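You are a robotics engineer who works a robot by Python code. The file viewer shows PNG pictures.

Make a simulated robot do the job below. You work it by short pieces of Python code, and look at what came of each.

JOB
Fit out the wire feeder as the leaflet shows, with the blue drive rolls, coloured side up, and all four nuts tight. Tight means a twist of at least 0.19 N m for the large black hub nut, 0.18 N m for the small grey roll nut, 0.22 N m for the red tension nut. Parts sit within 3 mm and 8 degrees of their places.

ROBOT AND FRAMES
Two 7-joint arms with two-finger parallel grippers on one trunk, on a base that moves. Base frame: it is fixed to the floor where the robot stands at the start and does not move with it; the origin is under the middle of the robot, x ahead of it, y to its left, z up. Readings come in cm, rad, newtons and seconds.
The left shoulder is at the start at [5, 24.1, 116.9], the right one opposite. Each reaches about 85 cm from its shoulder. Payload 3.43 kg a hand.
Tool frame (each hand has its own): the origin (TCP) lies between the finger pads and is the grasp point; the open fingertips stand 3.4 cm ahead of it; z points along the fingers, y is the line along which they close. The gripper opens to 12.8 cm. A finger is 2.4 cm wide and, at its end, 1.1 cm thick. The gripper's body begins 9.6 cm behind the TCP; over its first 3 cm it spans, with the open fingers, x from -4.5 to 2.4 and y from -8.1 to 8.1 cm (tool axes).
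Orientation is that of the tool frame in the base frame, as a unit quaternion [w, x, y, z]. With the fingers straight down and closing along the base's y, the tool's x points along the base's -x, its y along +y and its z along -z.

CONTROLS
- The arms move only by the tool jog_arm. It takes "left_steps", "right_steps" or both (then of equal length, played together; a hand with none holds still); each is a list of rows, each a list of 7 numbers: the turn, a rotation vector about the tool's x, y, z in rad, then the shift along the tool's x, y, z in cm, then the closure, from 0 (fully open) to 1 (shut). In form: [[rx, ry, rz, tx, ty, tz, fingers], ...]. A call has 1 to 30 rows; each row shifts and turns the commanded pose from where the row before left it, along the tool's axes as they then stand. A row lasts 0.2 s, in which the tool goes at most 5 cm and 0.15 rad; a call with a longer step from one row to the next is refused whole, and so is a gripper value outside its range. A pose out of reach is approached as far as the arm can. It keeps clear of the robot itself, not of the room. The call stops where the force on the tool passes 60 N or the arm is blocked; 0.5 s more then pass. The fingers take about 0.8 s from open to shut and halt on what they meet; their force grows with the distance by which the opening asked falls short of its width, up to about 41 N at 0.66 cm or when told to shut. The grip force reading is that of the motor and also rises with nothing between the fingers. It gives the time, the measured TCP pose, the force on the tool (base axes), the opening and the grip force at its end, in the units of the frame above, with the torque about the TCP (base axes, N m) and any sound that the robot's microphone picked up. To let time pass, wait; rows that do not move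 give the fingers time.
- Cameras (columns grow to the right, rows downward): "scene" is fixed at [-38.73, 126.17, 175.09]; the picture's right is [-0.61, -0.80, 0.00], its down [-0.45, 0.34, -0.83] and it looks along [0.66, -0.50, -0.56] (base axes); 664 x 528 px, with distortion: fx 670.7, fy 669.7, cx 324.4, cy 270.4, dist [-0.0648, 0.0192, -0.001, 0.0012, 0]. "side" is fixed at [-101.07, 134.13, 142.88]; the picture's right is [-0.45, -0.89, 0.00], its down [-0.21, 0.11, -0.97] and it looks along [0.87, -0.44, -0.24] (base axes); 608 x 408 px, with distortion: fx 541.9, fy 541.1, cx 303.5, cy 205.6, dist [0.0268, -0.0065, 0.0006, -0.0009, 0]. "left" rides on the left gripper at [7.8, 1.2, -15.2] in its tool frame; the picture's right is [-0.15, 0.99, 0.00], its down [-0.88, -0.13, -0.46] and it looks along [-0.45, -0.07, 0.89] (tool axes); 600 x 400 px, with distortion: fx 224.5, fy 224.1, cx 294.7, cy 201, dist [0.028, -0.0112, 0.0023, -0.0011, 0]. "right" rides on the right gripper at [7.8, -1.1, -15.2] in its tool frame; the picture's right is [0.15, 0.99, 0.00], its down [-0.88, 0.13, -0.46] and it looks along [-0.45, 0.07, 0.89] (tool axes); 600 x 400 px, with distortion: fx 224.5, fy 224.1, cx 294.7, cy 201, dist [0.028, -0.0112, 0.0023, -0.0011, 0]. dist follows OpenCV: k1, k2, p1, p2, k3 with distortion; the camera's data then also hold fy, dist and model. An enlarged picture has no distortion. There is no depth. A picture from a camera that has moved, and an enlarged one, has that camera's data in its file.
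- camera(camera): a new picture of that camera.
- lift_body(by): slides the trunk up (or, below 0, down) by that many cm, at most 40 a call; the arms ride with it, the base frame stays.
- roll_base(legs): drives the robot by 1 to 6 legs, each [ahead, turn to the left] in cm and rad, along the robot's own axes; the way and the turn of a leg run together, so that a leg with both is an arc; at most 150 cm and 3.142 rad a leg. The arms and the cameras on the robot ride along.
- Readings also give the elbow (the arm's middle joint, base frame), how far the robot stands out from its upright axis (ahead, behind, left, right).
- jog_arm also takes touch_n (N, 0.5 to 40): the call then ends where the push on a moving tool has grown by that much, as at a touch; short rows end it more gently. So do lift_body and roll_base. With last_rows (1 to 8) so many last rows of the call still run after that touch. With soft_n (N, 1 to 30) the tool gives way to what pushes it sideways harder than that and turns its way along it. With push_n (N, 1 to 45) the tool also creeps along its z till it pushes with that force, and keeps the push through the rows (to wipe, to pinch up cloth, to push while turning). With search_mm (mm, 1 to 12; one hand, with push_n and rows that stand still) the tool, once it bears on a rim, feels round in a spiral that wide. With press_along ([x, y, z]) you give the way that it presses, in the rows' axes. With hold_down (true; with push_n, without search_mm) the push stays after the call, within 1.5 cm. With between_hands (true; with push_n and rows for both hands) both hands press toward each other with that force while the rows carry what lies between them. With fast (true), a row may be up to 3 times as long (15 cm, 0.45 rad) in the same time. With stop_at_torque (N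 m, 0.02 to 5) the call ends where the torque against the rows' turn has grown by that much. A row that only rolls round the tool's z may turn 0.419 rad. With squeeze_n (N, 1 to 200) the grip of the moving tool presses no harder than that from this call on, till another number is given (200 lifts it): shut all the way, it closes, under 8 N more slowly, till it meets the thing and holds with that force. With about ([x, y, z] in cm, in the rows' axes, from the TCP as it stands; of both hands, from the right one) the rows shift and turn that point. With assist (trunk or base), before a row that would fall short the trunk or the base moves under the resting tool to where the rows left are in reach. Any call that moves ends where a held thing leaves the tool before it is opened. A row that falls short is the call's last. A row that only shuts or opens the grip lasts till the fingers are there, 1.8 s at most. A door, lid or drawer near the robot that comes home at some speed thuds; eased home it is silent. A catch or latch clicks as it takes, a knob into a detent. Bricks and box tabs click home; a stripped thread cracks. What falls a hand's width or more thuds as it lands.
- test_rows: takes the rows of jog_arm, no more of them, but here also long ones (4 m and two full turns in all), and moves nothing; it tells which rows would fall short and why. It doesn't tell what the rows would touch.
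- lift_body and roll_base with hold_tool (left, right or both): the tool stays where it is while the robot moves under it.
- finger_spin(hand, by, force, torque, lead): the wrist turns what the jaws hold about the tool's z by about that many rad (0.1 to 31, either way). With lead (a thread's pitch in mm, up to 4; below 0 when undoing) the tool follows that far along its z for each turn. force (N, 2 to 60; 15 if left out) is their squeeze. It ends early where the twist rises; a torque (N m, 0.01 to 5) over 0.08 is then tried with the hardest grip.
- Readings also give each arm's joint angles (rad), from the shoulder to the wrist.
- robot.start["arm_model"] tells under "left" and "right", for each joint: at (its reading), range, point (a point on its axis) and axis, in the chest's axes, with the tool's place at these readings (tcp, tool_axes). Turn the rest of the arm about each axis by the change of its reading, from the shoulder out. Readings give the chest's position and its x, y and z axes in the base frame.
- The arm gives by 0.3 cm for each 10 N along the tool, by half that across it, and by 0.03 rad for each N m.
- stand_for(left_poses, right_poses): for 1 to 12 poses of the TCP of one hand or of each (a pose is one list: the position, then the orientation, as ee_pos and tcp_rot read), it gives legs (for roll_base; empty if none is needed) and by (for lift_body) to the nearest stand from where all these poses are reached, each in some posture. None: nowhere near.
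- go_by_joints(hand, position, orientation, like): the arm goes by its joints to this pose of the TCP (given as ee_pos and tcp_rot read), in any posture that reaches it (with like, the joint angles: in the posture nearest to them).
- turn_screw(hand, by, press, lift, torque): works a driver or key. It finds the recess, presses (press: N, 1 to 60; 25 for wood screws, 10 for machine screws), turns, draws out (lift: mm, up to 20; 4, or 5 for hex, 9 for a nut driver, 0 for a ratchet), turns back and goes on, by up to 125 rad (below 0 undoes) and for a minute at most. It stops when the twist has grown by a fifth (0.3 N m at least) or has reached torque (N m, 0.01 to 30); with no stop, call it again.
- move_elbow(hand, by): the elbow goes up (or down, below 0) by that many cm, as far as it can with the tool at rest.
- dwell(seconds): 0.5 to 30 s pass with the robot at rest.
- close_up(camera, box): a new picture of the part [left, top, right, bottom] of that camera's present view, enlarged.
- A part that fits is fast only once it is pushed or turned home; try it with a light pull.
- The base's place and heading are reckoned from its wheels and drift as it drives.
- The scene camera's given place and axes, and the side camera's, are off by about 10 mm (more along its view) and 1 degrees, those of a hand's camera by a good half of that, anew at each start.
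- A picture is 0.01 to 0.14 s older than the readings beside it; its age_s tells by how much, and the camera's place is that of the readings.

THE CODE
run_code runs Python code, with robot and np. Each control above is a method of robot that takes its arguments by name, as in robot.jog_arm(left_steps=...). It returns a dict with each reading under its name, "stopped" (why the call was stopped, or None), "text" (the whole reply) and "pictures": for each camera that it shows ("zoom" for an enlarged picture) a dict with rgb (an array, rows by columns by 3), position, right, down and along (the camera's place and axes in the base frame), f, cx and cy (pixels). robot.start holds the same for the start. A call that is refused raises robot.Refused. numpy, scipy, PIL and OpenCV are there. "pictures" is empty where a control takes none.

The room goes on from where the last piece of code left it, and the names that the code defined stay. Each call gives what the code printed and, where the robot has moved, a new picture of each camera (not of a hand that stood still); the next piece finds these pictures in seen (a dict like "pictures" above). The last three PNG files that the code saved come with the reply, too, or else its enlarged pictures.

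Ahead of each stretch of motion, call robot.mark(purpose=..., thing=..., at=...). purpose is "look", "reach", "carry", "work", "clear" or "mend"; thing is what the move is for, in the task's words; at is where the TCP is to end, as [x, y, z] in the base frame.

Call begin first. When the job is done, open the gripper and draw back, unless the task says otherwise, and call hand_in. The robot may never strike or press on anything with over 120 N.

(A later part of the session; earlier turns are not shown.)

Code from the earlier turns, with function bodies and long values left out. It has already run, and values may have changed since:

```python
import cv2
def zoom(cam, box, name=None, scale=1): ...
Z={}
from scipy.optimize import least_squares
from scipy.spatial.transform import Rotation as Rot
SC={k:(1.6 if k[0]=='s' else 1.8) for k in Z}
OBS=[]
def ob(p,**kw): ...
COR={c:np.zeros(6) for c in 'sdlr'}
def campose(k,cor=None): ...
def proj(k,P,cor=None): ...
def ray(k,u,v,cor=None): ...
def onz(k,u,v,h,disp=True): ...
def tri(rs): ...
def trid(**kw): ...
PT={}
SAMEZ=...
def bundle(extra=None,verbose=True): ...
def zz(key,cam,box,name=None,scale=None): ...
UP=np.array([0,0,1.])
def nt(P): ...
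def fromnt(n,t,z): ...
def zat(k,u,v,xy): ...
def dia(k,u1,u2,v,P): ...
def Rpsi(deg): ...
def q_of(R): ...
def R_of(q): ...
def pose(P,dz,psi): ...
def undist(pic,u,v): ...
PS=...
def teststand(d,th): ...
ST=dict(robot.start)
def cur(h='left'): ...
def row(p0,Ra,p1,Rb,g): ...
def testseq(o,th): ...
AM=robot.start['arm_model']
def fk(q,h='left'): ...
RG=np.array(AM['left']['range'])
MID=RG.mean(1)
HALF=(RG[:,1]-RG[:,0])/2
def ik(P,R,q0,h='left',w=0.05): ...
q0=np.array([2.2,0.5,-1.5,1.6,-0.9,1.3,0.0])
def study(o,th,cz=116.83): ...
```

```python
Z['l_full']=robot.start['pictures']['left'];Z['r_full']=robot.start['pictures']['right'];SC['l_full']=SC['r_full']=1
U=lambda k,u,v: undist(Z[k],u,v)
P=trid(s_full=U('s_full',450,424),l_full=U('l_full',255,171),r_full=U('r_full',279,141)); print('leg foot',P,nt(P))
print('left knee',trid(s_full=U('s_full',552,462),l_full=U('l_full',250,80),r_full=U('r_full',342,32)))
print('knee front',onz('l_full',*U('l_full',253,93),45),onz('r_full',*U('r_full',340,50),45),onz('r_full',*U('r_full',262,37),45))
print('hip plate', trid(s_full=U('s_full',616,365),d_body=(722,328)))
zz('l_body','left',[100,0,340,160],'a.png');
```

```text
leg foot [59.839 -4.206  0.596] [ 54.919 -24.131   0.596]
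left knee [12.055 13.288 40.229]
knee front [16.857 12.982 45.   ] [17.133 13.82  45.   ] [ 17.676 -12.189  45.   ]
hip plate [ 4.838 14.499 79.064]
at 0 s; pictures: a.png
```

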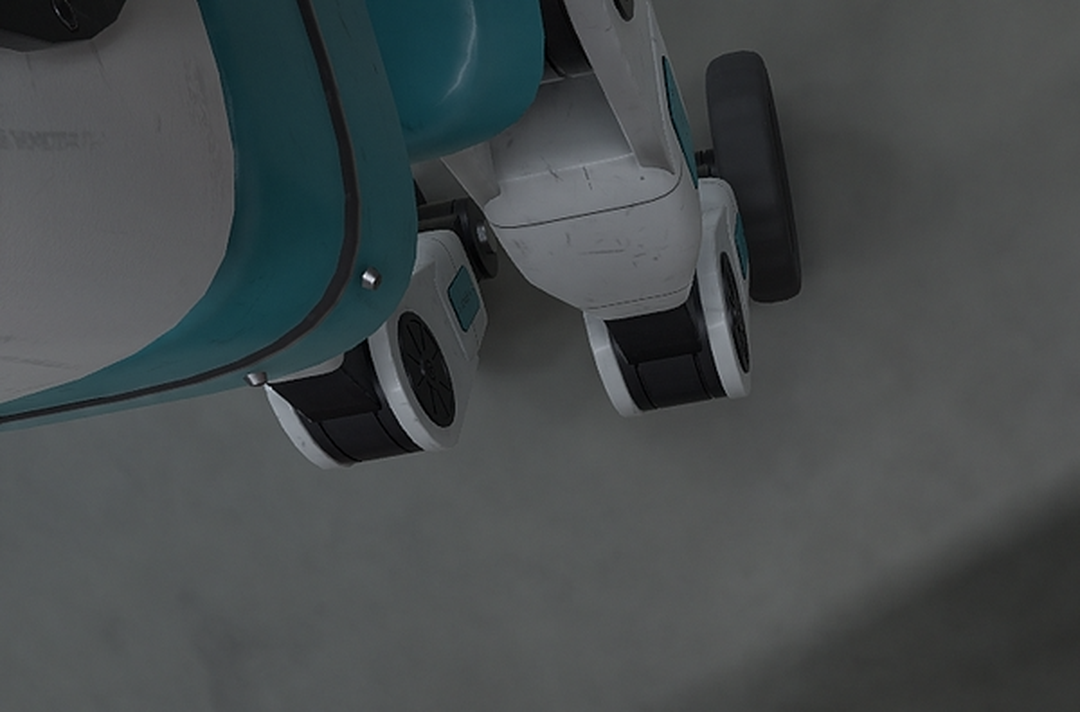

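```python
OLD=set(Z.keys())
def upd(r,show=True):
    for k,v in r.items():
        if k!='pictures': ST[k]=v
    if show: print(r['text'])
    return r
robot.mark(purpose='reach',thing='wire feeder bench',at=[44.6,39.4,120.5])
r=upd(robot.roll_base(legs=[[30.5,0.34]]))
pr,Rr=cur('right')
ch=np.array(ST['chest position']);CA=np.array(ST['chest axes'])
tg=ch+CA.T@np.array([28,-33,3.2])
n=9; s=(1-np.cos(np.linspace(0,np.pi,n+4)))/2
rows=[row(pr+(tg-pr)*a,Rr,pr+(tg-pr)*b,Rr,0) for a,b in zip(s[:-1],s[1:])]
t=robot.test_rows(right_steps=rows)['text']; print(tg,t)
if 'short' not in t or 'no row' in t.lower():
    robot.mark(purpose='clear',thing='right hand away from the parts tray',at=[float(v) for v in tg])
    r=upd(robot.jog_arm(right_steps=rows))
```

```text
clock: 2.4
left_ee_pos: [44.47, 39.5, 120.4]
left_tcp_rot: [0.001, -0.172, 0.985, 0.0]
left_force: [0.1, 0.5, 0.5]
left_wrist_torque: [-0.01, -0.02, 0.0]
left_gripper_width: 12.81
left_finger_force: 0.0
left_joint angles: [0.141, 2.262, 0.6, 2.093, -0.59, 1.731, -2.358]
left_elbow: [17.46, 50.57, 137.32]
right_ee_pos: [64.37, 19.5, 120.21]
right_tcp_rot: [0.0, -0.172, 0.985, 0.0]
right_force: [0.3, -0.4, 0.0]
right_wrist_torque: [-0.02, 0.04, 0.0]
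right_gripper_width: 12.8
right_finger_force: 0.1
right_joint angles: [2.215, 0.127, -1.503, 1.396, -0.953, 1.803, -1.775]
right_elbow: [66.73, -9.54, 135.62]
trunk travel left (down, up): [-34.0, 6.1]
robot x, y, heading: [29.64, 4.94, 0.341]
stands out: [41.7, 28.0, 54.7, 31.9]
chest position: [30.07, 5.11, 116.86]
chest axes: [[0.9407, 0.3392, -0.0003], [-0.3392, 0.9407, 0.0], [0.0003, 0.0001, 1.0]]
[ 67.604 -16.435 120.052] every row is in reach
clock: 5.2
left_ee_pos: [44.49, 39.52, 120.4]
left_tcp_rot: [0.001, -0.172, 0.985, 0.0]
left_force: [0.7, 0.0, -0.3]
left_wrist_torque: [-0.01, -0.01, -0.02]
left_gripper_width: 12.81
left_finger_force: 0.1
left_joint angles: [0.141, 2.262, 0.602, 2.091, -0.588, 1.733, -2.36]
left_elbow: [17.27, 50.69, 137.62]
right_ee_pos: [67.52, -16.18, 119.96]
right_tcp_rot: [-0.001, -0.173, 0.985, 0.001]
right_force: [-0.2, 0.0, 0.1]
right_wrist_torque: [0.01, -0.04, -0.02]
right_gripper_width: 12.8
right_finger_force: 0.0
right_joint angles: [2.864, 1.182, -2.086, 2.002, -0.845, 2.011, -2.278]
right_elbow: [56.73, -40.94, 129.34]
right joints allow a turn about the tool's z of: [5.236, -0.698]
trunk travel left (down, up): [-34.0, 6.1]
robot x, y, heading: [29.69, 4.95, 0.341]
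stands out: [32.8, 28.0, 54.7, 59.0]
chest position: [30.1, 5.13, 116.81]
chest axes: [[0.9407, 0.3394, -0.0001], [-0.3394, 0.9407, -0.0001], [0.0001, 0.0001, 1.0]]
at 5 s; pictures: scene, right, left, side
```

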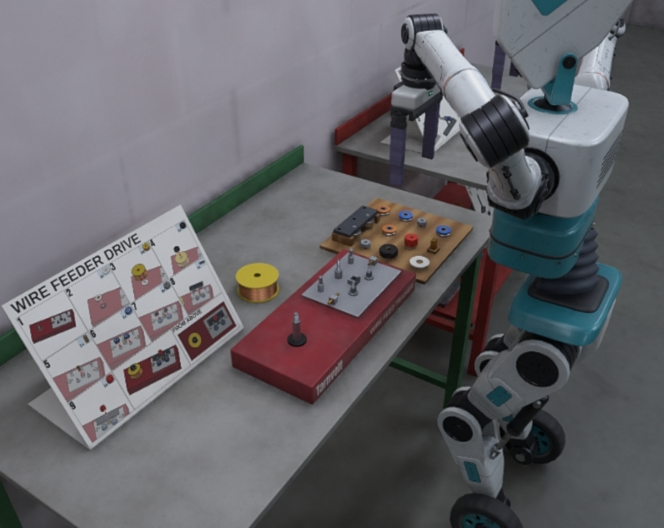

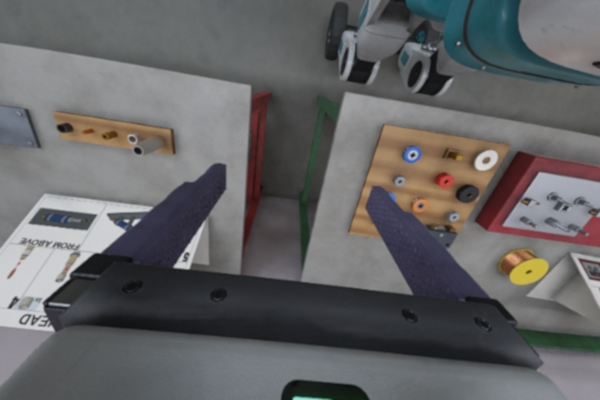

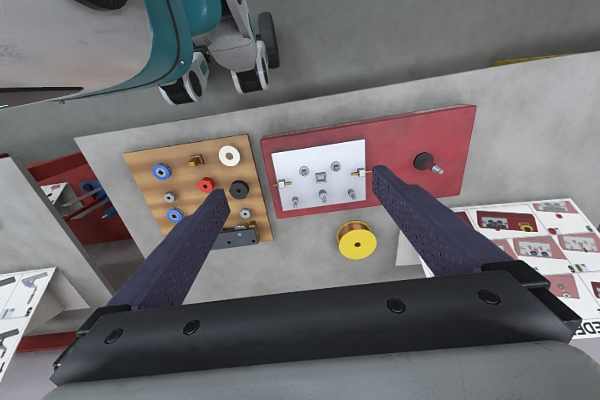

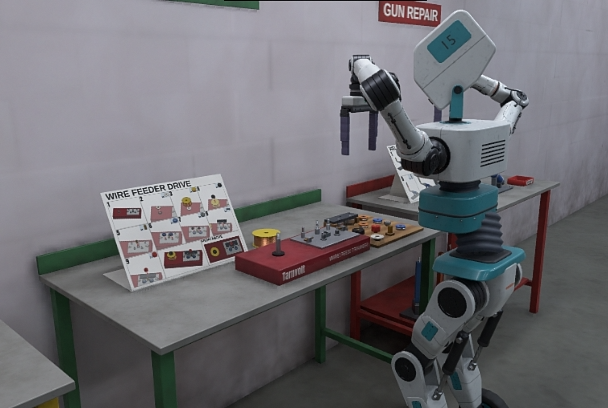

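```python
zz('l1_plate','left',[270,143,375,213],'a.png')
zz('l1_tray','left',[135,140,270,230],'b.png')
zz('l1_hub','left',[362,135,462,202],'c.png');
POSE={}
for k in ['l1_plate','l1_tray','l1_hub']: POSE[k]=cur()
```

```text
at 5 s; pictures: a.png, b.png, c.png
```

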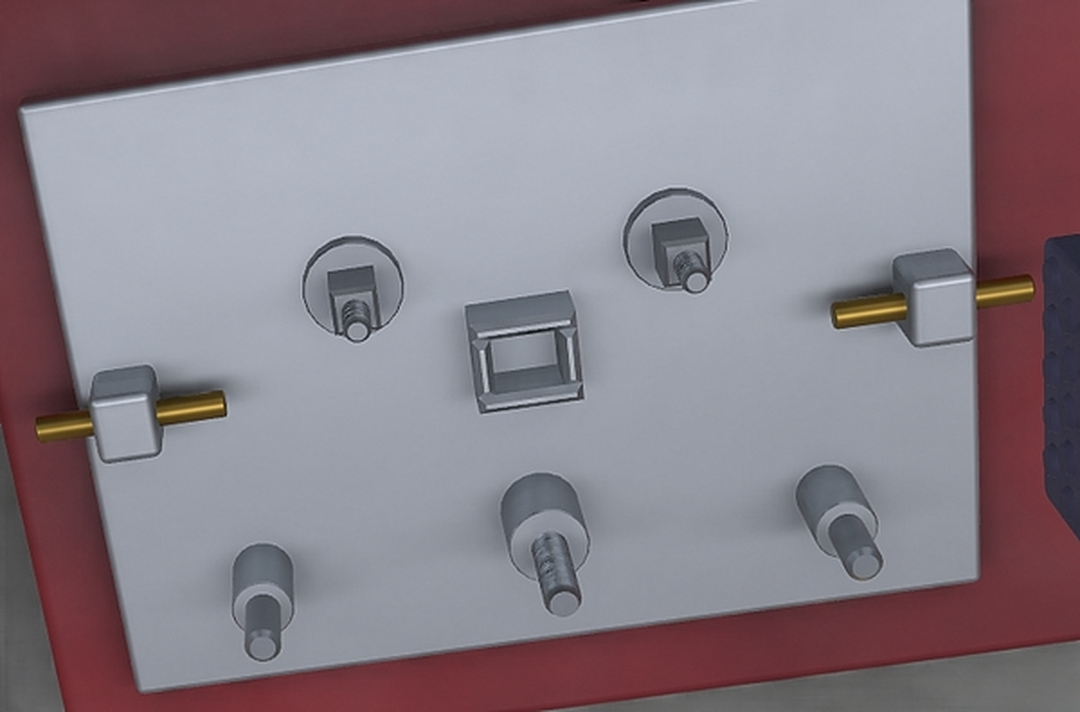

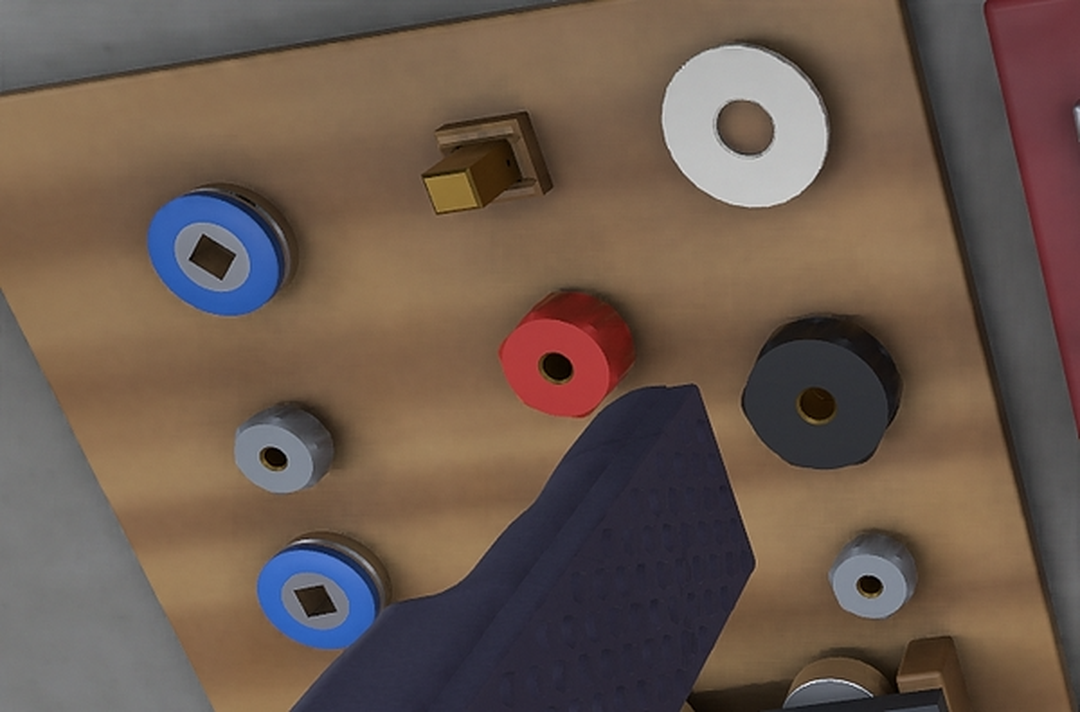

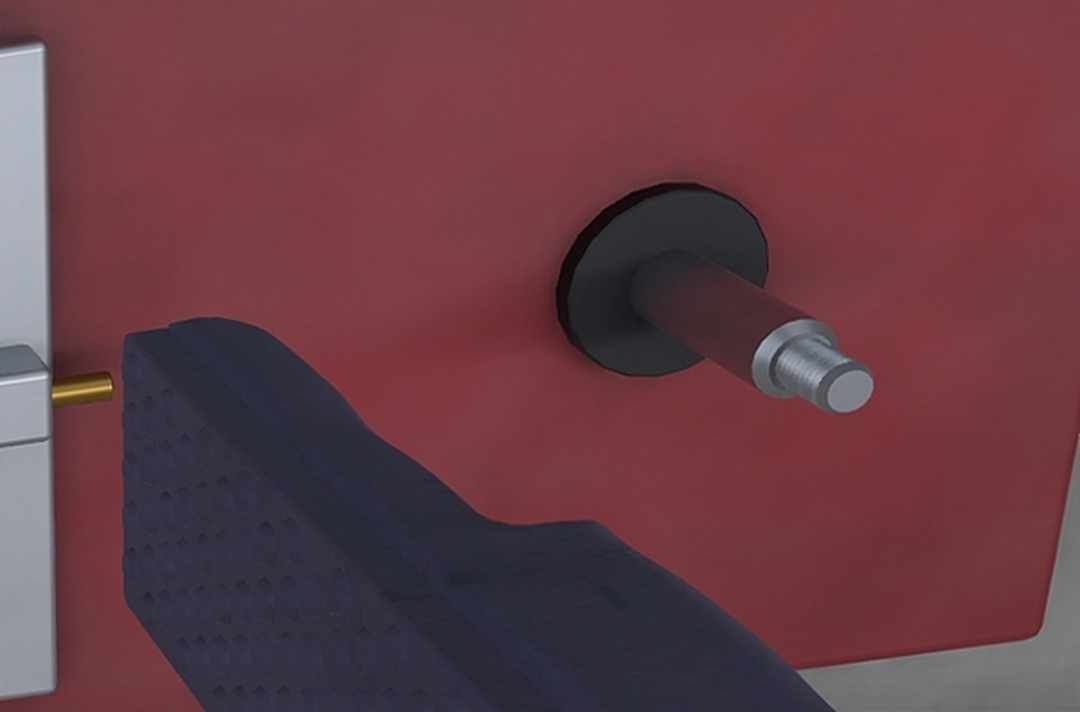

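```python
zz('l1_spool','left',[305,205,405,272],'a.png')
zz('s1_grip','scene',[360,115,470,202],'b.png')
zz('d1_grip','side',[308,100,409,168],'c.png');
for k in ['l1_spool','s1_grip','d1_grip']: POSE[k]=cur()
```

```text
at 5 s; pictures: a.png, b.png, c.png
```

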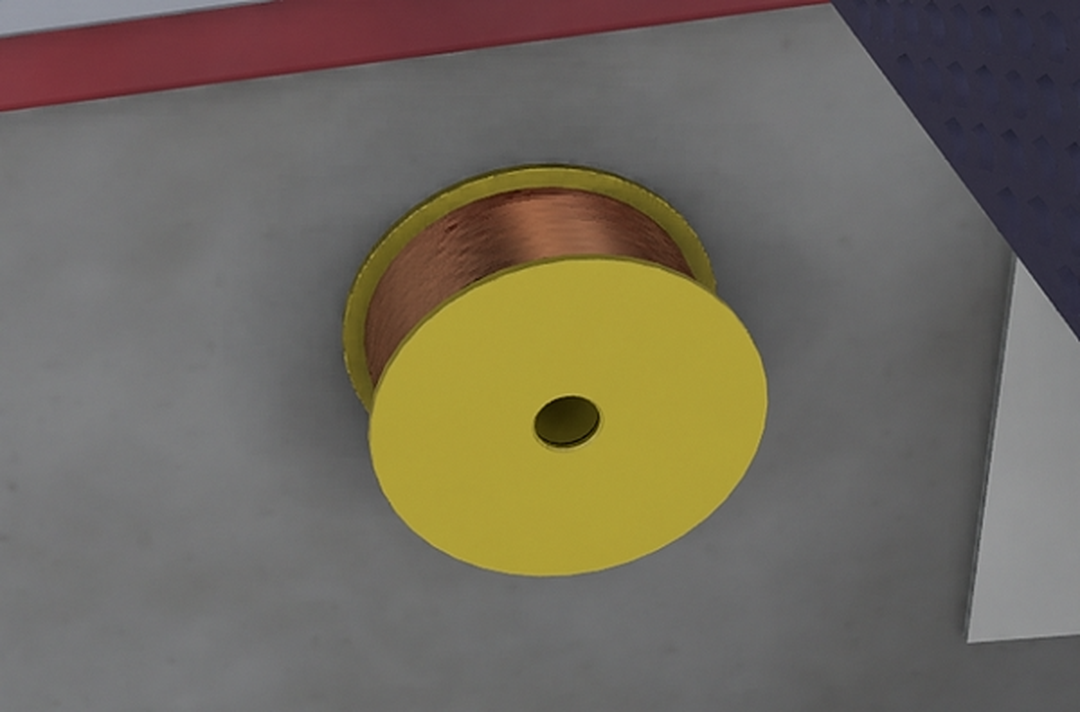

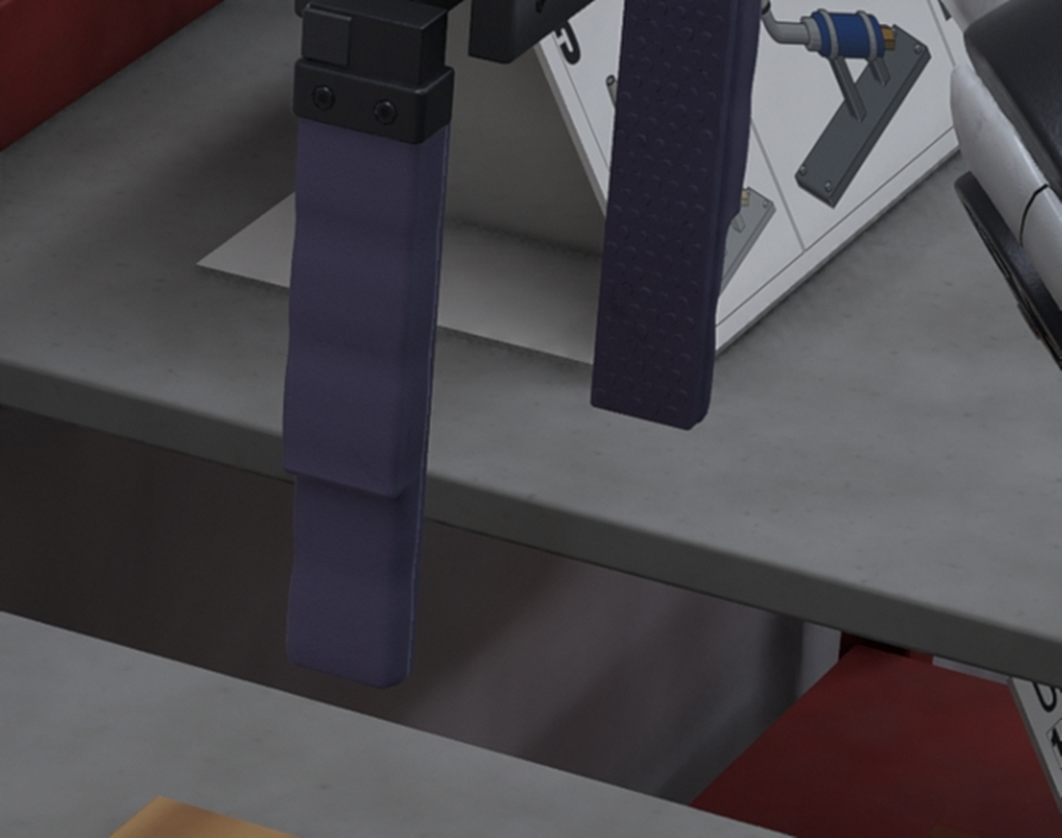

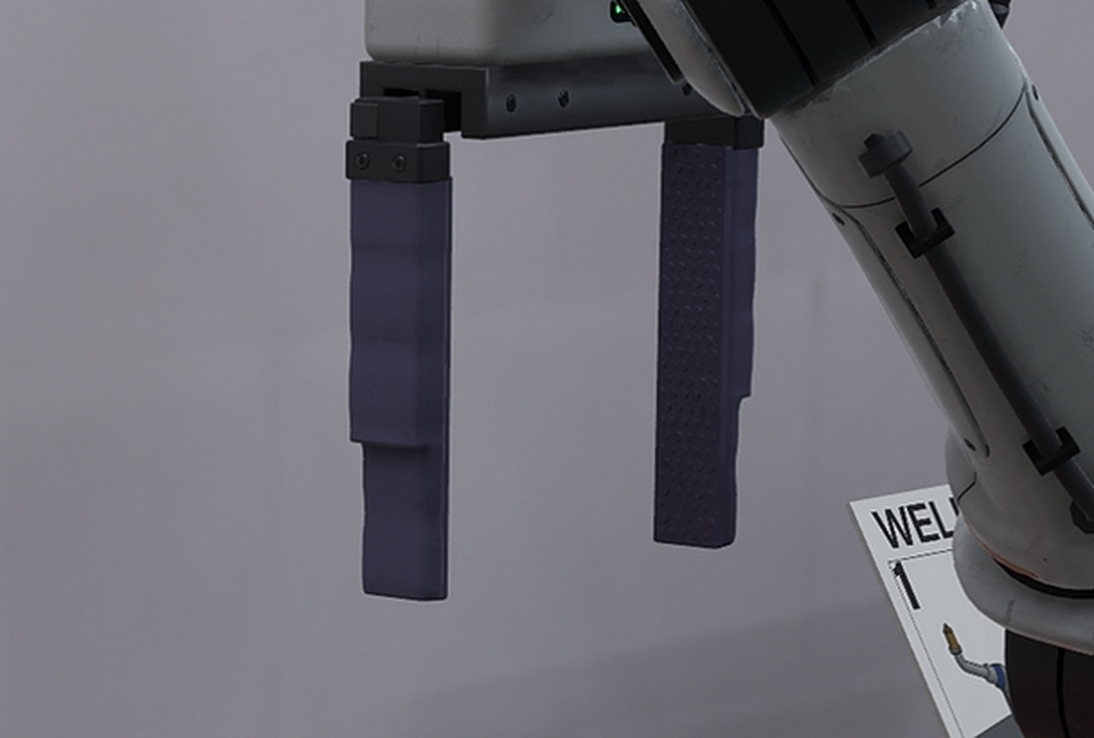

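```python
ob('washer',l1_tray=(744,128));ob('red',l1_tray=(556,368));ob('black',l1_tray=(816,404));ob('grey2',l1_tray=(869,586));ob('grey1',l1_tray=(273,458));ob('blue1',l1_tray=(212,257));ob('blue2',l1_tray=(315,600));ob('brass',l1_tray=(451,193))
ob('shR',l1_plate=(358,331));ob('shL',l1_plate=(696,282));ob('postR',l1_plate=(262,647));ob('postM',l1_plate=(565,603));ob('postL',l1_plate=(865,566));ob('plNR',l1_plate=(21,108))
ob('hub',l1_hub=(850,391));ob('spool',l1_spool=(567,422))
P0L=(np.array(robot.start['left_ee_pos']),R_of(robot.start['left_tcp_rot']))
GRP={}; GPOSE={'g0':P0L,'g1':cur()}
for k in OLD:
    if k[0]=='l' or k in('s_grip','d_grip'): GRP[k]='g0'
    if k[0]=='r': GRP[k]='r0'
GPOSE['r0']=(np.array(robot.start['right_ee_pos']),R_of(robot.start['right_tcp_rot']))
for k in POSE: GRP[k]='g1'
FOBS=[]
def fob(sx,sy,w,**kw):
    for k,(u,v) in kw.items(): FOBS.append((sx,sy,w,k,u/SC[k]-.5,v/SC[k]-.5))
fob(1,-1,12.81,l1_tray=(694,384),s1_grip=(689,430),d1_grip=(717,548),s_grip=(757,608),d_grip=(510,656))
fob(-1,-1,12.81,l1_tray=(755,568),s1_grip=(591,405),d1_grip=(654,541),s_grip=(693,580),d_grip=(472,647))
fob(1,1,12.81,l1_hub=(127,334));fob(-1,1,12.81,l1_hub=(125,600))
GC={}; DRIFT=np.zeros(3); FP=np.array([1.2,0,3.4])
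def rv(v): return cv2.Rodrigues(np.asarray(v,float))[0]
def gxf(g,gc,dr):
    # rigid correction (A,b): x -> A x + b for things riding on the hand in group g
    e=gc.get(g,np.zeros(6)); A=rv(e[:3]); p=GPOSE[g][0]; b=p-A@p+e[3:]
    if g in('g0','r0'):
        D=rv([0,0,dr[2]]); A=D@A; b=D@b+np.array([dr[0],dr[1],0])
    return A,b
_RC={}
def campose(k,cor=None,gc=None,dr=None):
    z=Z[k]; c=(cor or COR)[k[0]]
    if _RC.get(k,(None,))[0] is not z:
        U_,_,Vt=np.linalg.svd(np.array([z['right'],z['down'],z['along']]).T); _RC[k]=(z,U_@Vt)
    R=_RC[k][1]; p=np.array(z['position'])+R@c[3:]; R=R@rv(c[:3])
    if k[0] in 'lr' and k in GRP:
        A,b=gxf(GRP[k],GC if gc is None else gc,DRIFT if dr is None else dr); p=A@p+b; R=A@R
    return p,R,z
GS=[0.0012,0.04]
def bundle(show=None):
    global DRIFT,FP
    names=sorted({o[0] for o in OBS}); gs=sorted({GRP[o[1]] for o in OBS if o[1] in GRP and o[1][0] in 'lr'}|{GRP[o[3]] for o in FOBS})
    P0=np.array([PT[n] if n in PT else tri([ray(k,u,v) for p,k,u,v in OBS if p==n]) for n in names])
    ng=len(gs); o1=30+6*ng; idx={n:i for i,n in enumerate(names)}
    byk={}
    for p,k,u,v in OBS: byk.setdefault(k,[]).append((idx[p],u,v))
    byk={k:np.array(v) for k,v in byk.items()}
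    lab=[(names[int(i)],k) for k,a in byk.items() for i in a[:,0]]+[(o[:3],o[3]) for o in FOBS]
    def un(x): return {c:x[6*i:6*i+6] for i,c in enumerate('sdlr')},x[24:27],x[27:30],dict(zip(gs,x[30:o1].reshape(-1,6))),x[o1:].reshape(-1,3)
    def res(x):
        cor,dr,fp,gc,P=un(x); r=[]; cp={}
        def one(k,X,uv,e):
            if k not in cp: cp[k]=campose(k,cor,gc,dr)
            c,R,z=cp[k]; q=(X-c)@R; s=np.hypot(0.5,e*z['f']/q[:,2])
            return ((z['f']*q[:,:2]/q[:,2:]+[z['cx'],z['cy']]-uv)/s[:,None]).ravel()
        for k,a in byk.items(): r.append(one(k,P[a[:,0].astype(int)],a[:,1:],0.012))
        for sx,sy,w,k,u,v in FOBS:
            A,b=gxf(GRP[k],gc,dr); p,R=GPOSE[GRP[k]]
            r.append(one(k,(A@(p+R@np.array([sx*fp[0],sy*(w/2+fp[1]),fp[2]]))+b)[None],np.array([[u,v]]),0.035))
        for c in 'sdlr':
            s=1.2 if c in 'sd' else .55
            r+=[cor[c][:3]/(0.0175*s*.7),cor[c][3:]/(s*.7)]
        r+=[dr/[1,1,0.02],(fp-[1.2,0,3.4])/[0.1,0.05,0.05]]
        for g in gs: r+=[gc[g][:3]/GS[0],gc[g][3:]/GS[1]]
        for g in SAMEZ: r.append([(P[idx[n]][2]-P[idx[g[0]]][2])/0.02 for n in g[1:]])
        return np.concatenate(r)
    x0=np.r_[np.concatenate([COR[c] for c in 'sdlr']),DRIFT,FP,np.concatenate([GC.get(g,np.zeros(6)) for g in gs]),P0.ravel()]
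    s=least_squares(res,x0,loss='soft_l1',f_scale=2,x_scale='jac',max_nfev=15)
    cor,DRIFT,FP,gc,P=un(s.x); COR.update(cor); GC.update(gc); PT.update(dict(zip(names,P)))
    r=res(s.x); sd=np.sqrt(np.diag(np.linalg.inv(s.jac.T@s.jac)))
    print('rms',np.sqrt(np.mean(r[:2*len(lab)]**2)).round(2),'drift',DRIFT,'finger',FP)
    for i,c in enumerate('sdl'): print(c,np.degrees(cor[c][:3]),cor[c][3:],'sd',np.degrees(sd[6*i:6*i+3]),sd[6*i+3:6*i+6])
    for g in gs: print(g,gc[g][:3]*1000,gc[g][3:])
    for i,n in enumerate(names):
        if show is None or n in show: print(n,P[i],nt(P[i]),sd[o1+3*i:o1+3+3*i])
    for i,l in enumerate(lab):
        if np.hypot(*r[2*i:2*i+2])>2.5: print('big',l,r[2*i:2*i+2])
bundle()
```

```text
rms 0.71 drift [0.09  0.058 0.002] finger [1.161 0.058 3.395]
s [-0.959  0.271  0.509] [ 0.377 -1.128 -1.482] sd [0.087 0.127 0.1  ] [0.323 0.216 0.601]
d [-0.22   0.057  0.501] [ 0.661 -0.165  1.266] sd [0.088 0.137 0.082] [0.431 0.268 0.782]
l [ 0.002 -0.445  0.65 ] [ 0.02  -0.618  0.387] sd [0.122 0.113 0.118] [0.048 0.053 0.107]
g0 [-0.55  -2.055  0.038] [ 0.003  0.002 -0.008]
g1 [-0.111  1.928 -0.215] [-0.     0.002  0.006]
r0 [-0.08  -0.223  0.05 ] [-0.003 -0.002 -0.001]
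barL [74.457 33.674 86.794] [81.45   6.604 86.794] [0.176 0.103 0.176]
barM [76.053 27.391 86.783] [80.835  0.151 86.783] [0.185 0.117 0.177]
barR [78.77  21.479 86.787] [81.4   -6.331 86.787] [0.2   0.138 0.177]
black [61.289 28.472 85.491] [67.299  6.145 85.491] [0.128 0.094 0.174]
blue1 [60.157 10.163 84.718] [ 60.061 -10.711  84.718] [0.136 0.158 0.18 ]
blue2 [71.88  12.574 84.715] [ 71.911 -12.393  84.715] [0.18  0.159 0.181]
brass [55.883 18.138 86.877] [58.727 -1.761 86.877] [0.115 0.122 0.166]
grey1 [66.509 11.749 85.108] [ 66.577 -11.359  85.108] [0.158 0.157 0.178]
grey2 [67.667 30.58  85.112] [74.014  5.98  85.112] [0.151 0.097 0.178]
hub [45.7   67.81  94.091] [65.884 48.436 94.091] [0.106 0.139 0.142]
or1 [69.306 20.97  84.718] [72.318 -3.62  84.718] [0.163 0.126 0.18 ]
or2 [78.066 15.256 84.717] [ 78.64  -11.953  84.717] [0.206 0.157 0.182]
plNL [43.384 53.713 87.8  ] [58.952 35.945 87.8  ] [0.091 0.088 0.16 ]
plNR [49.988 35.123 87.807] [58.901 16.216 87.807] [0.089 0.068 0.159]
postL [55.335 54.335 91.626] [70.412 32.502 91.626] [0.105 0.092 0.149]
postM [56.911 48.052 92.644] [69.778 26.055 92.644] [0.103 0.075 0.144]
postR [59.646 42.136 91.617] [70.359 19.564 91.617] [0.112 0.07  0.149]
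red [61.323 20.719 85.902] [64.718 -1.165 85.902] [0.13  0.117 0.172]
rivL [72.982 29.976 86.876] [78.815  3.62  86.876] [0.171 0.107 0.175]
rivR [75.268 23.433 86.9  ] [78.762 -3.311 86.9  ] [0.185 0.127 0.176]
shL [50.13  49.318 90.806] [63.821 29.533 90.806] [0.09  0.075 0.148]
shR [52.46  42.767 90.814] [63.806 22.58  90.814] [0.09  0.064 0.148]
spool [70.581 61.22  86.59 ] [87.087 33.845 86.59 ] [0.17  0.132 0.18 ]
trayNR [57.758  1.017 83.244] [ 54.72  -18.513  83.244] [0.151 0.197 0.186]
washer [53.239 25.606 84.671] [58.755  6.16  84.671] [0.104 0.096 0.174]
big ('brass', 'l_tray') [-0.721  2.494]
big ('plNR', 'l_plate') [-1.092 -2.495]
big ('plNL', 'r_plate') [-0.432 -2.947]
at 5 s; pictures: none, as the robot has not moved
```

```python
def tochest(P,R):
    ch=np.array(ST['chest position']);CA=np.array(ST['chest axes']); return CA@(P-ch),CA@R
tg=PT['washer']*[1,1,0]+[0,0,97.0]
q,e=ik(*tochest(tg,Rpsi(145)),q0); print(q,e)
qs=np.array(ST['left_joint angles']);ch=np.array(ST['chest position']);CA=np.array(ST['chest axes'])
for s in np.linspace(0,1,9):
    p,R,pts=fk(qs+(q-qs)*s); print(nt(ch+CA.T@p).round(1),(CA.T@R)[:,2].round(2),nt(ch+CA.T@pts[3]).round(0))
```

```text
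[ 1.917  0.642 -1.752  2.352 -1.352  1.4    0.709] 9.172147075986459e-05
[ 55.3  22.1 120.4] [-0. -0. -1.] [ 34.  42. 137.]
[ 56.3  25.7 117.8] [ 0.11 -0.14 -0.98] [ 31.  46. 132.]
[ 57.7  26.5 114.2] [ 0.19 -0.28 -0.94] [ 32.  49. 125.]
[ 59.5  24.2 110.5] [ 0.21 -0.4  -0.89] [ 35.  50. 120.]
[ 60.9  19.4 107.5] [ 0.18 -0.48 -0.86] [ 40.  49. 116.]
[ 61.2  13.7 105.2] [ 0.11 -0.49 -0.87] [ 46.  48. 114.]
[ 60.4   8.6 102.9] [ 0.03 -0.41 -0.91] [ 52.  45. 116.]
[ 59.1   5.8 100.1] [-0.01 -0.25 -0.97] [ 57.  41. 120.]
[58.8  6.2 97. ] [-0.  0. -1.] [ 60.  36. 125.]
at 5 s; pictures: none, as the robot has not moved
```

```python
def mark(p,t,at): robot.mark(purpose=p,thing=t,at=[round(float(v),2) for v in at])
mark('reach','white washer',tg)
r=upd(robot.go_by_joints(hand='left',position=[float(v) for v in tg],orientation=[float(v) for v in q_of(Rpsi(145))],like=[float(v) for v in q]))
```

```text
clock: 9.8
left_ee_pos: [53.16, 25.79, 96.98]
left_tcp_rot: [-0.001, 0.954, -0.3, 0.0]
left_force: [0.2, -0.2, -0.3]
left_wrist_torque: [-0.06, 0.04, 0.02]
left_gripper_width: 12.81
left_finger_force: 0.1
left_joint angles: [1.922, 0.642, -1.765, 2.351, -1.356, 1.391, 0.707]
left_elbow: [43.94, 53.9, 125.8]
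right_ee_pos: [67.53, -16.21, 119.95]
right_tcp_rot: [0.0, -0.172, 0.985, 0.001]
right_force: [0.2, -0.3, 0.1]
right_wrist_torque: [0.0, 0.01, 0.04]
right_gripper_width: 12.8
right_finger_force: 0.2
right_joint angles: [2.861, 1.183, -2.082, 2.004, -0.846, 2.012, -2.276]
right_elbow: [56.61, -40.32, 129.84]
trunk travel left (down, up): [-34.0, 6.1]
robot x, y, heading: [29.69, 4.95, 0.341]
stands out: [36.2, 28.0, 47.4, 59.1]
chest position: [30.1, 5.12, 116.88]
chest axes: [[0.9407, 0.3394, 0.0], [-0.3394, 0.9407, 0.0], [0.0, 0.0, 1.0]]
at 10 s; pictures: scene, left, side
```

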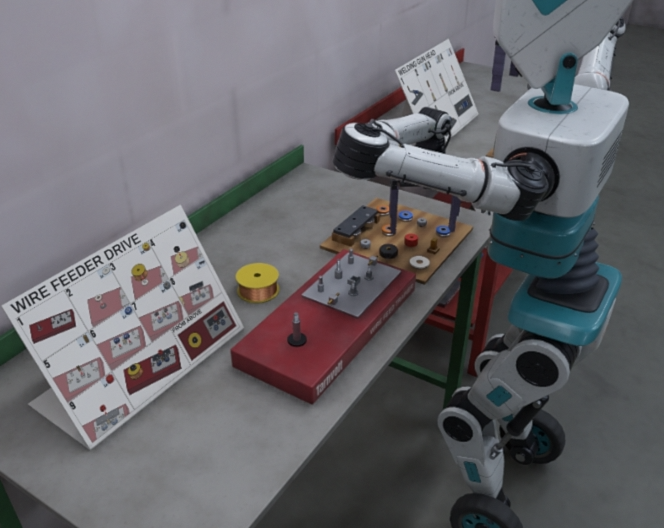

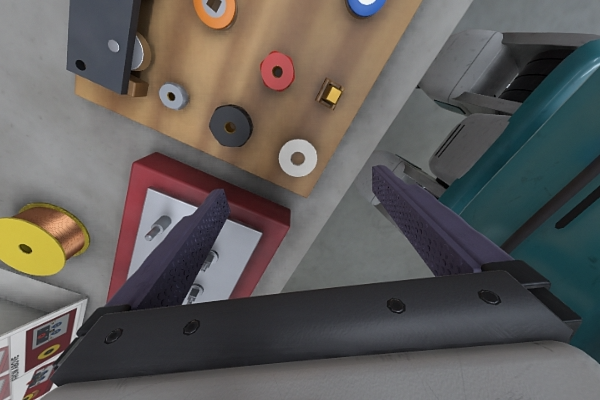

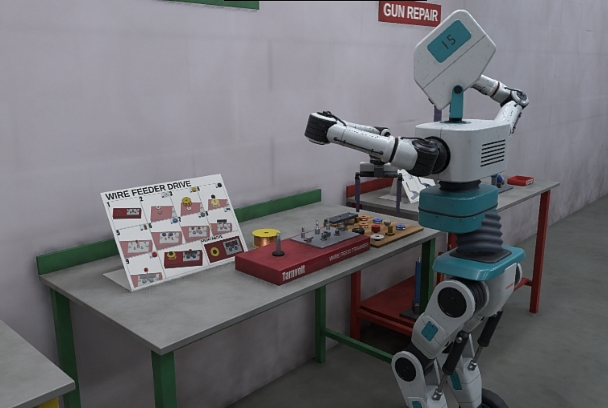

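```python
CAMN={'s':'scene','d':'side','l':'left','r':'right'}; SIZE={'s':(664,528),'d':(608,408),'l':(600,400),'r':(600,400)}
GI=[1]
def newgrp():
    GI[0]+=1; g='g%d'%GI[0]; GPOSE[g]=cur(); return g
def fullpix(c,P):
    pic=robot.camera(camera=CAMN[c])['pictures'][CAMN[c]] if c in 'lr' else Z[c+'_full']
    Z[c+'_tmp']=pic; p,R,_=campose(c+'_tmp'); q=(np.asarray(P)-p)@R
    K=np.array([[pic['f'],0,pic['cx']],[0,pic['fy'],pic['cy']],[0,0,1]])
    return cv2.projectPoints(q[None],np.zeros(3),np.zeros(3),K,np.array(pic['dist'],float))[0].ravel()
def look(key,P,mag=6,name=None):
    c=key[0]; W,H=SIZE[c]; u,v=fullpix(c,P); w,h=W/mag,H/mag
    l=np.clip(u-w/2,0,W-w); t=np.clip(v-h/2,0,H-h)
    zz(key,CAMN[c],[l,t,l+w,t+h],name)
    if c!='r': GRP[key]='g%d'%GI[0]
    return key
newgrp()
look('l2_a',(PT['washer']+PT['red']+PT['black'])/3+[1,0,0],2.7,'a.png')
look('l2_b',PT['barL']+[-2,0,0],4,'b.png')
look('l2_c',(PT['spool']+PT['postR'])/2,3,'c.png')
for k,ns in [('l2_a',['washer','red','black','brass','grey2']),('l2_b',['barL','rivL','grey2']),('l2_c',['spool','postR'])]:
    for n in ns: print(k,n,(proj(k,PT[n])+.5)*1.8)
```

```text
l2_a washer [709.901 558.867]
l2_a red [609.718 145.35 ]
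l2_a black [381.506 411.922]
l2_a brass [882.299 259.764]
l2_a grey2 [100.68  265.074]
l2_b barL [401.812 242.759]
l2_b rivL [629.809 107.503]
l2_b grey2 [1030.882  455.777]
l2_c spool [150.453 375.919]
l2_c postR [784.241 330.049]
at 10 s; pictures: a.png, b.png, c.png
```

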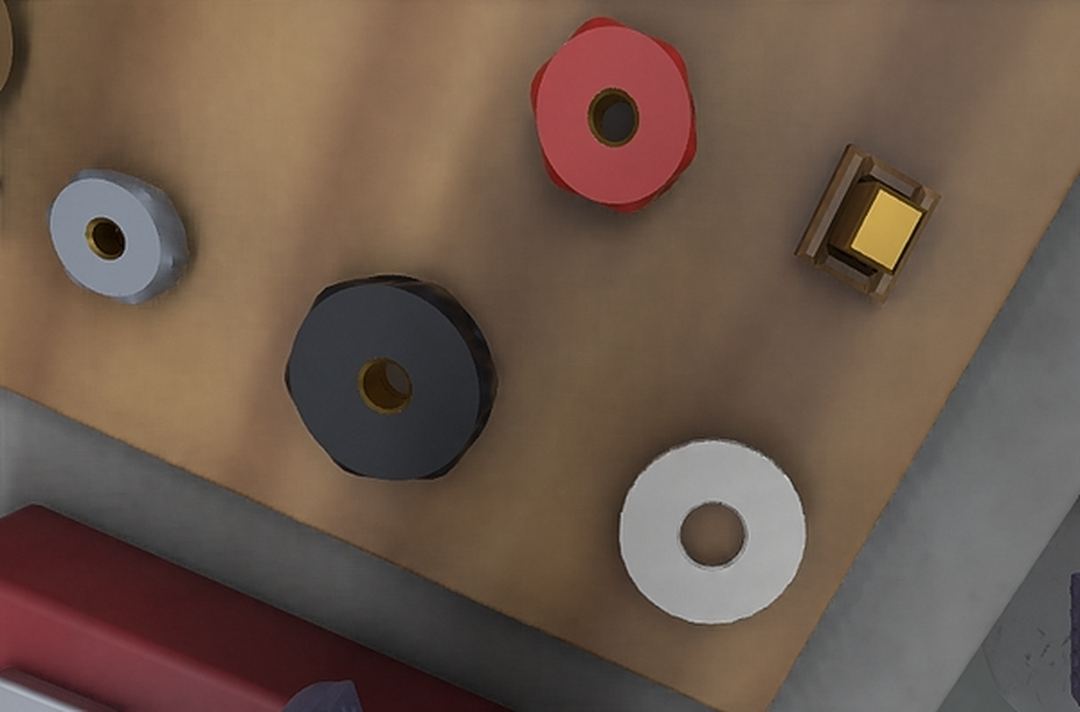

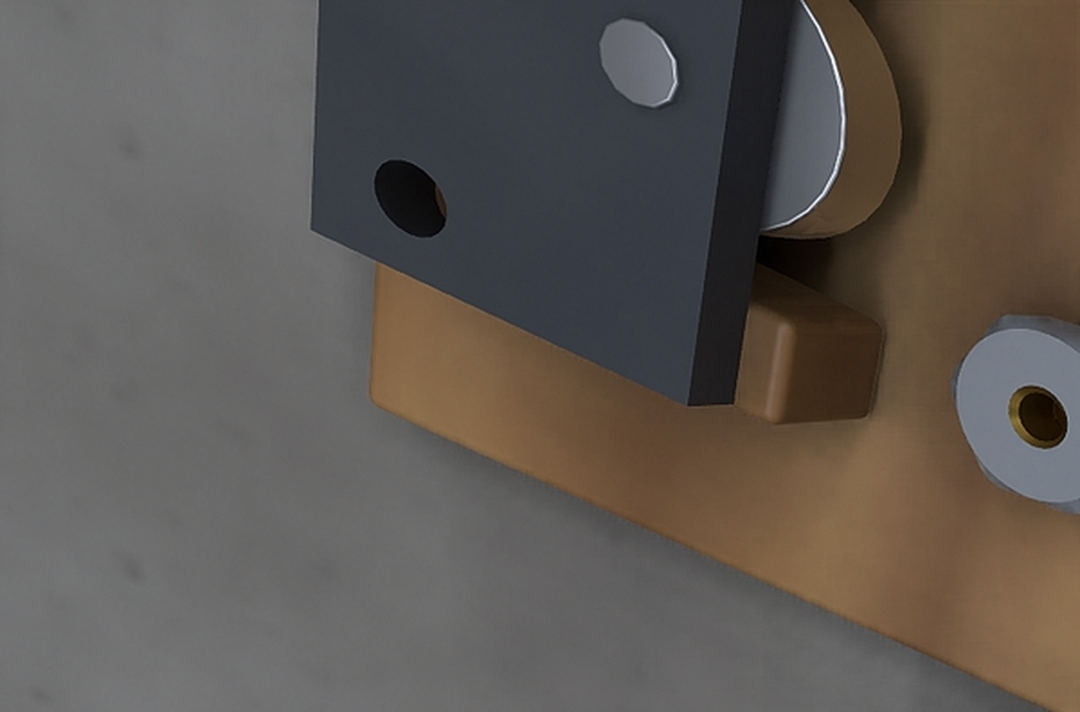

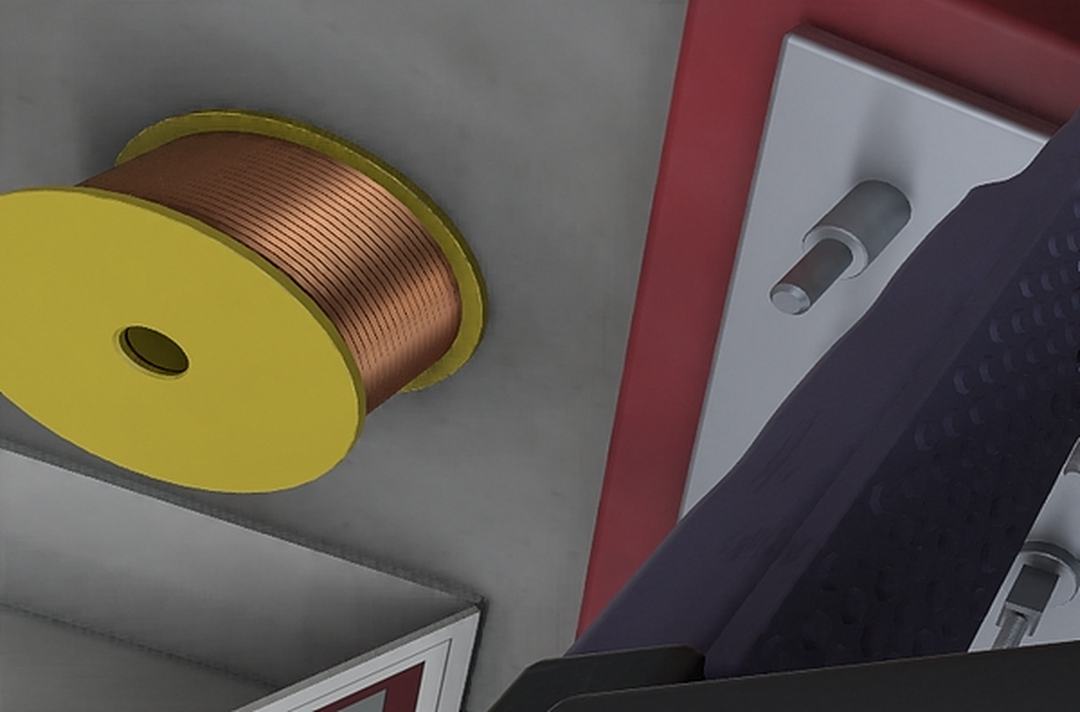

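```python
ob('washer',l2_a=(713,535));ob('red',l2_a=(613,117));ob('black',l2_a=(385,385));ob('brass',l2_a=(887,230));ob('grey2',l2_a=(106,238),l2_b=(1038,417))
ob('barL',l2_b=(410.5,198.5));ob('rivL',l2_b=(638,63));ob('spool',l2_c=(154,352));ob('postR',l2_c=(788,300))
bundle(['washer','hub','spool','black','shL'])
p,R=cur()
look('s2_g',p+R@[0,0,2.5],6,'a.png');look('d2_g',p+R@[0,0,2.5],6,'b.png')
def fpred(k,w=None):
    p,R=GPOSE[GRP[k]]; w=w or ST['left_gripper_width']
    for sx in(1,-1):
        for sy in (1,-1): print(k,sx,sy,((proj(k,p+R@[sx*FP[0],sy*(w/2+FP[1]),FP[2]])+.5)*SC[k]).round(0))
fpred('s2_g');fpred('d2_g')
```

```text
rms 0.71 drift [0.093 0.008 0.002] finger [1.161 0.059 3.348]
s [-0.953  0.268  0.483] [ 0.364 -1.121 -1.666] sd [0.069 0.117 0.088] [0.307 0.175 0.476]
d [-0.225  0.052  0.472] [ 0.665 -0.162  1.   ] sd [0.074 0.133 0.067] [0.42  0.226 0.614]
l [ 0.009 -0.473  0.59 ] [ 0.018 -0.568  0.331] sd [0.081 0.081 0.116] [0.037 0.044 0.096]
g0 [-0.418 -1.832 -0.099] [-0.001  0.    -0.019]
g1 [-0.218  2.086 -0.656] [ 0.028 -0.028 -0.021]
g2 [ 0.562 -0.089  0.617] [-0.214  0.282  0.162]
r0 [-0.055 -0.118  0.136] [ 0.    -0.007  0.002]
black [61.415 28.368 85.409] [67.383  6.005 85.409] [0.096 0.078 0.141]
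hub [45.754 67.801 94.035] [65.932 48.409 94.035] [0.095 0.114 0.116]
shL [50.199 49.274 90.751] [63.871 29.469 90.751] [0.074 0.067 0.122]
spool [70.688 61.204 86.522] [87.182 33.793 86.522] [0.133 0.113 0.144]
washer [53.344 25.496 84.591] [58.816  6.022 84.591] [0.08  0.078 0.141]
big ('brass', 'l_tray') [-0.976  2.581]
big ('plNR', 'l_plate') [-1.06 -2.58]
big ('plNL', 'r_plate') [-0.36  -2.817]
big ((1, -1, 12.81), 'd_grip') [ 1.623 -2.035]
s2_g 1 1 [774. 414.]
s2_g 1 -1 [261. 428.]
s2_g -1 1 [792. 463.]
s2_g -1 -1 [274. 477.]
d2_g 1 1 [745. 388.]
d2_g 1 -1 [349. 377.]
d2_g -1 1 [747. 406.]
d2_g -1 -1 [346. 394.]
at 10 s; pictures: a.png, b.png
```

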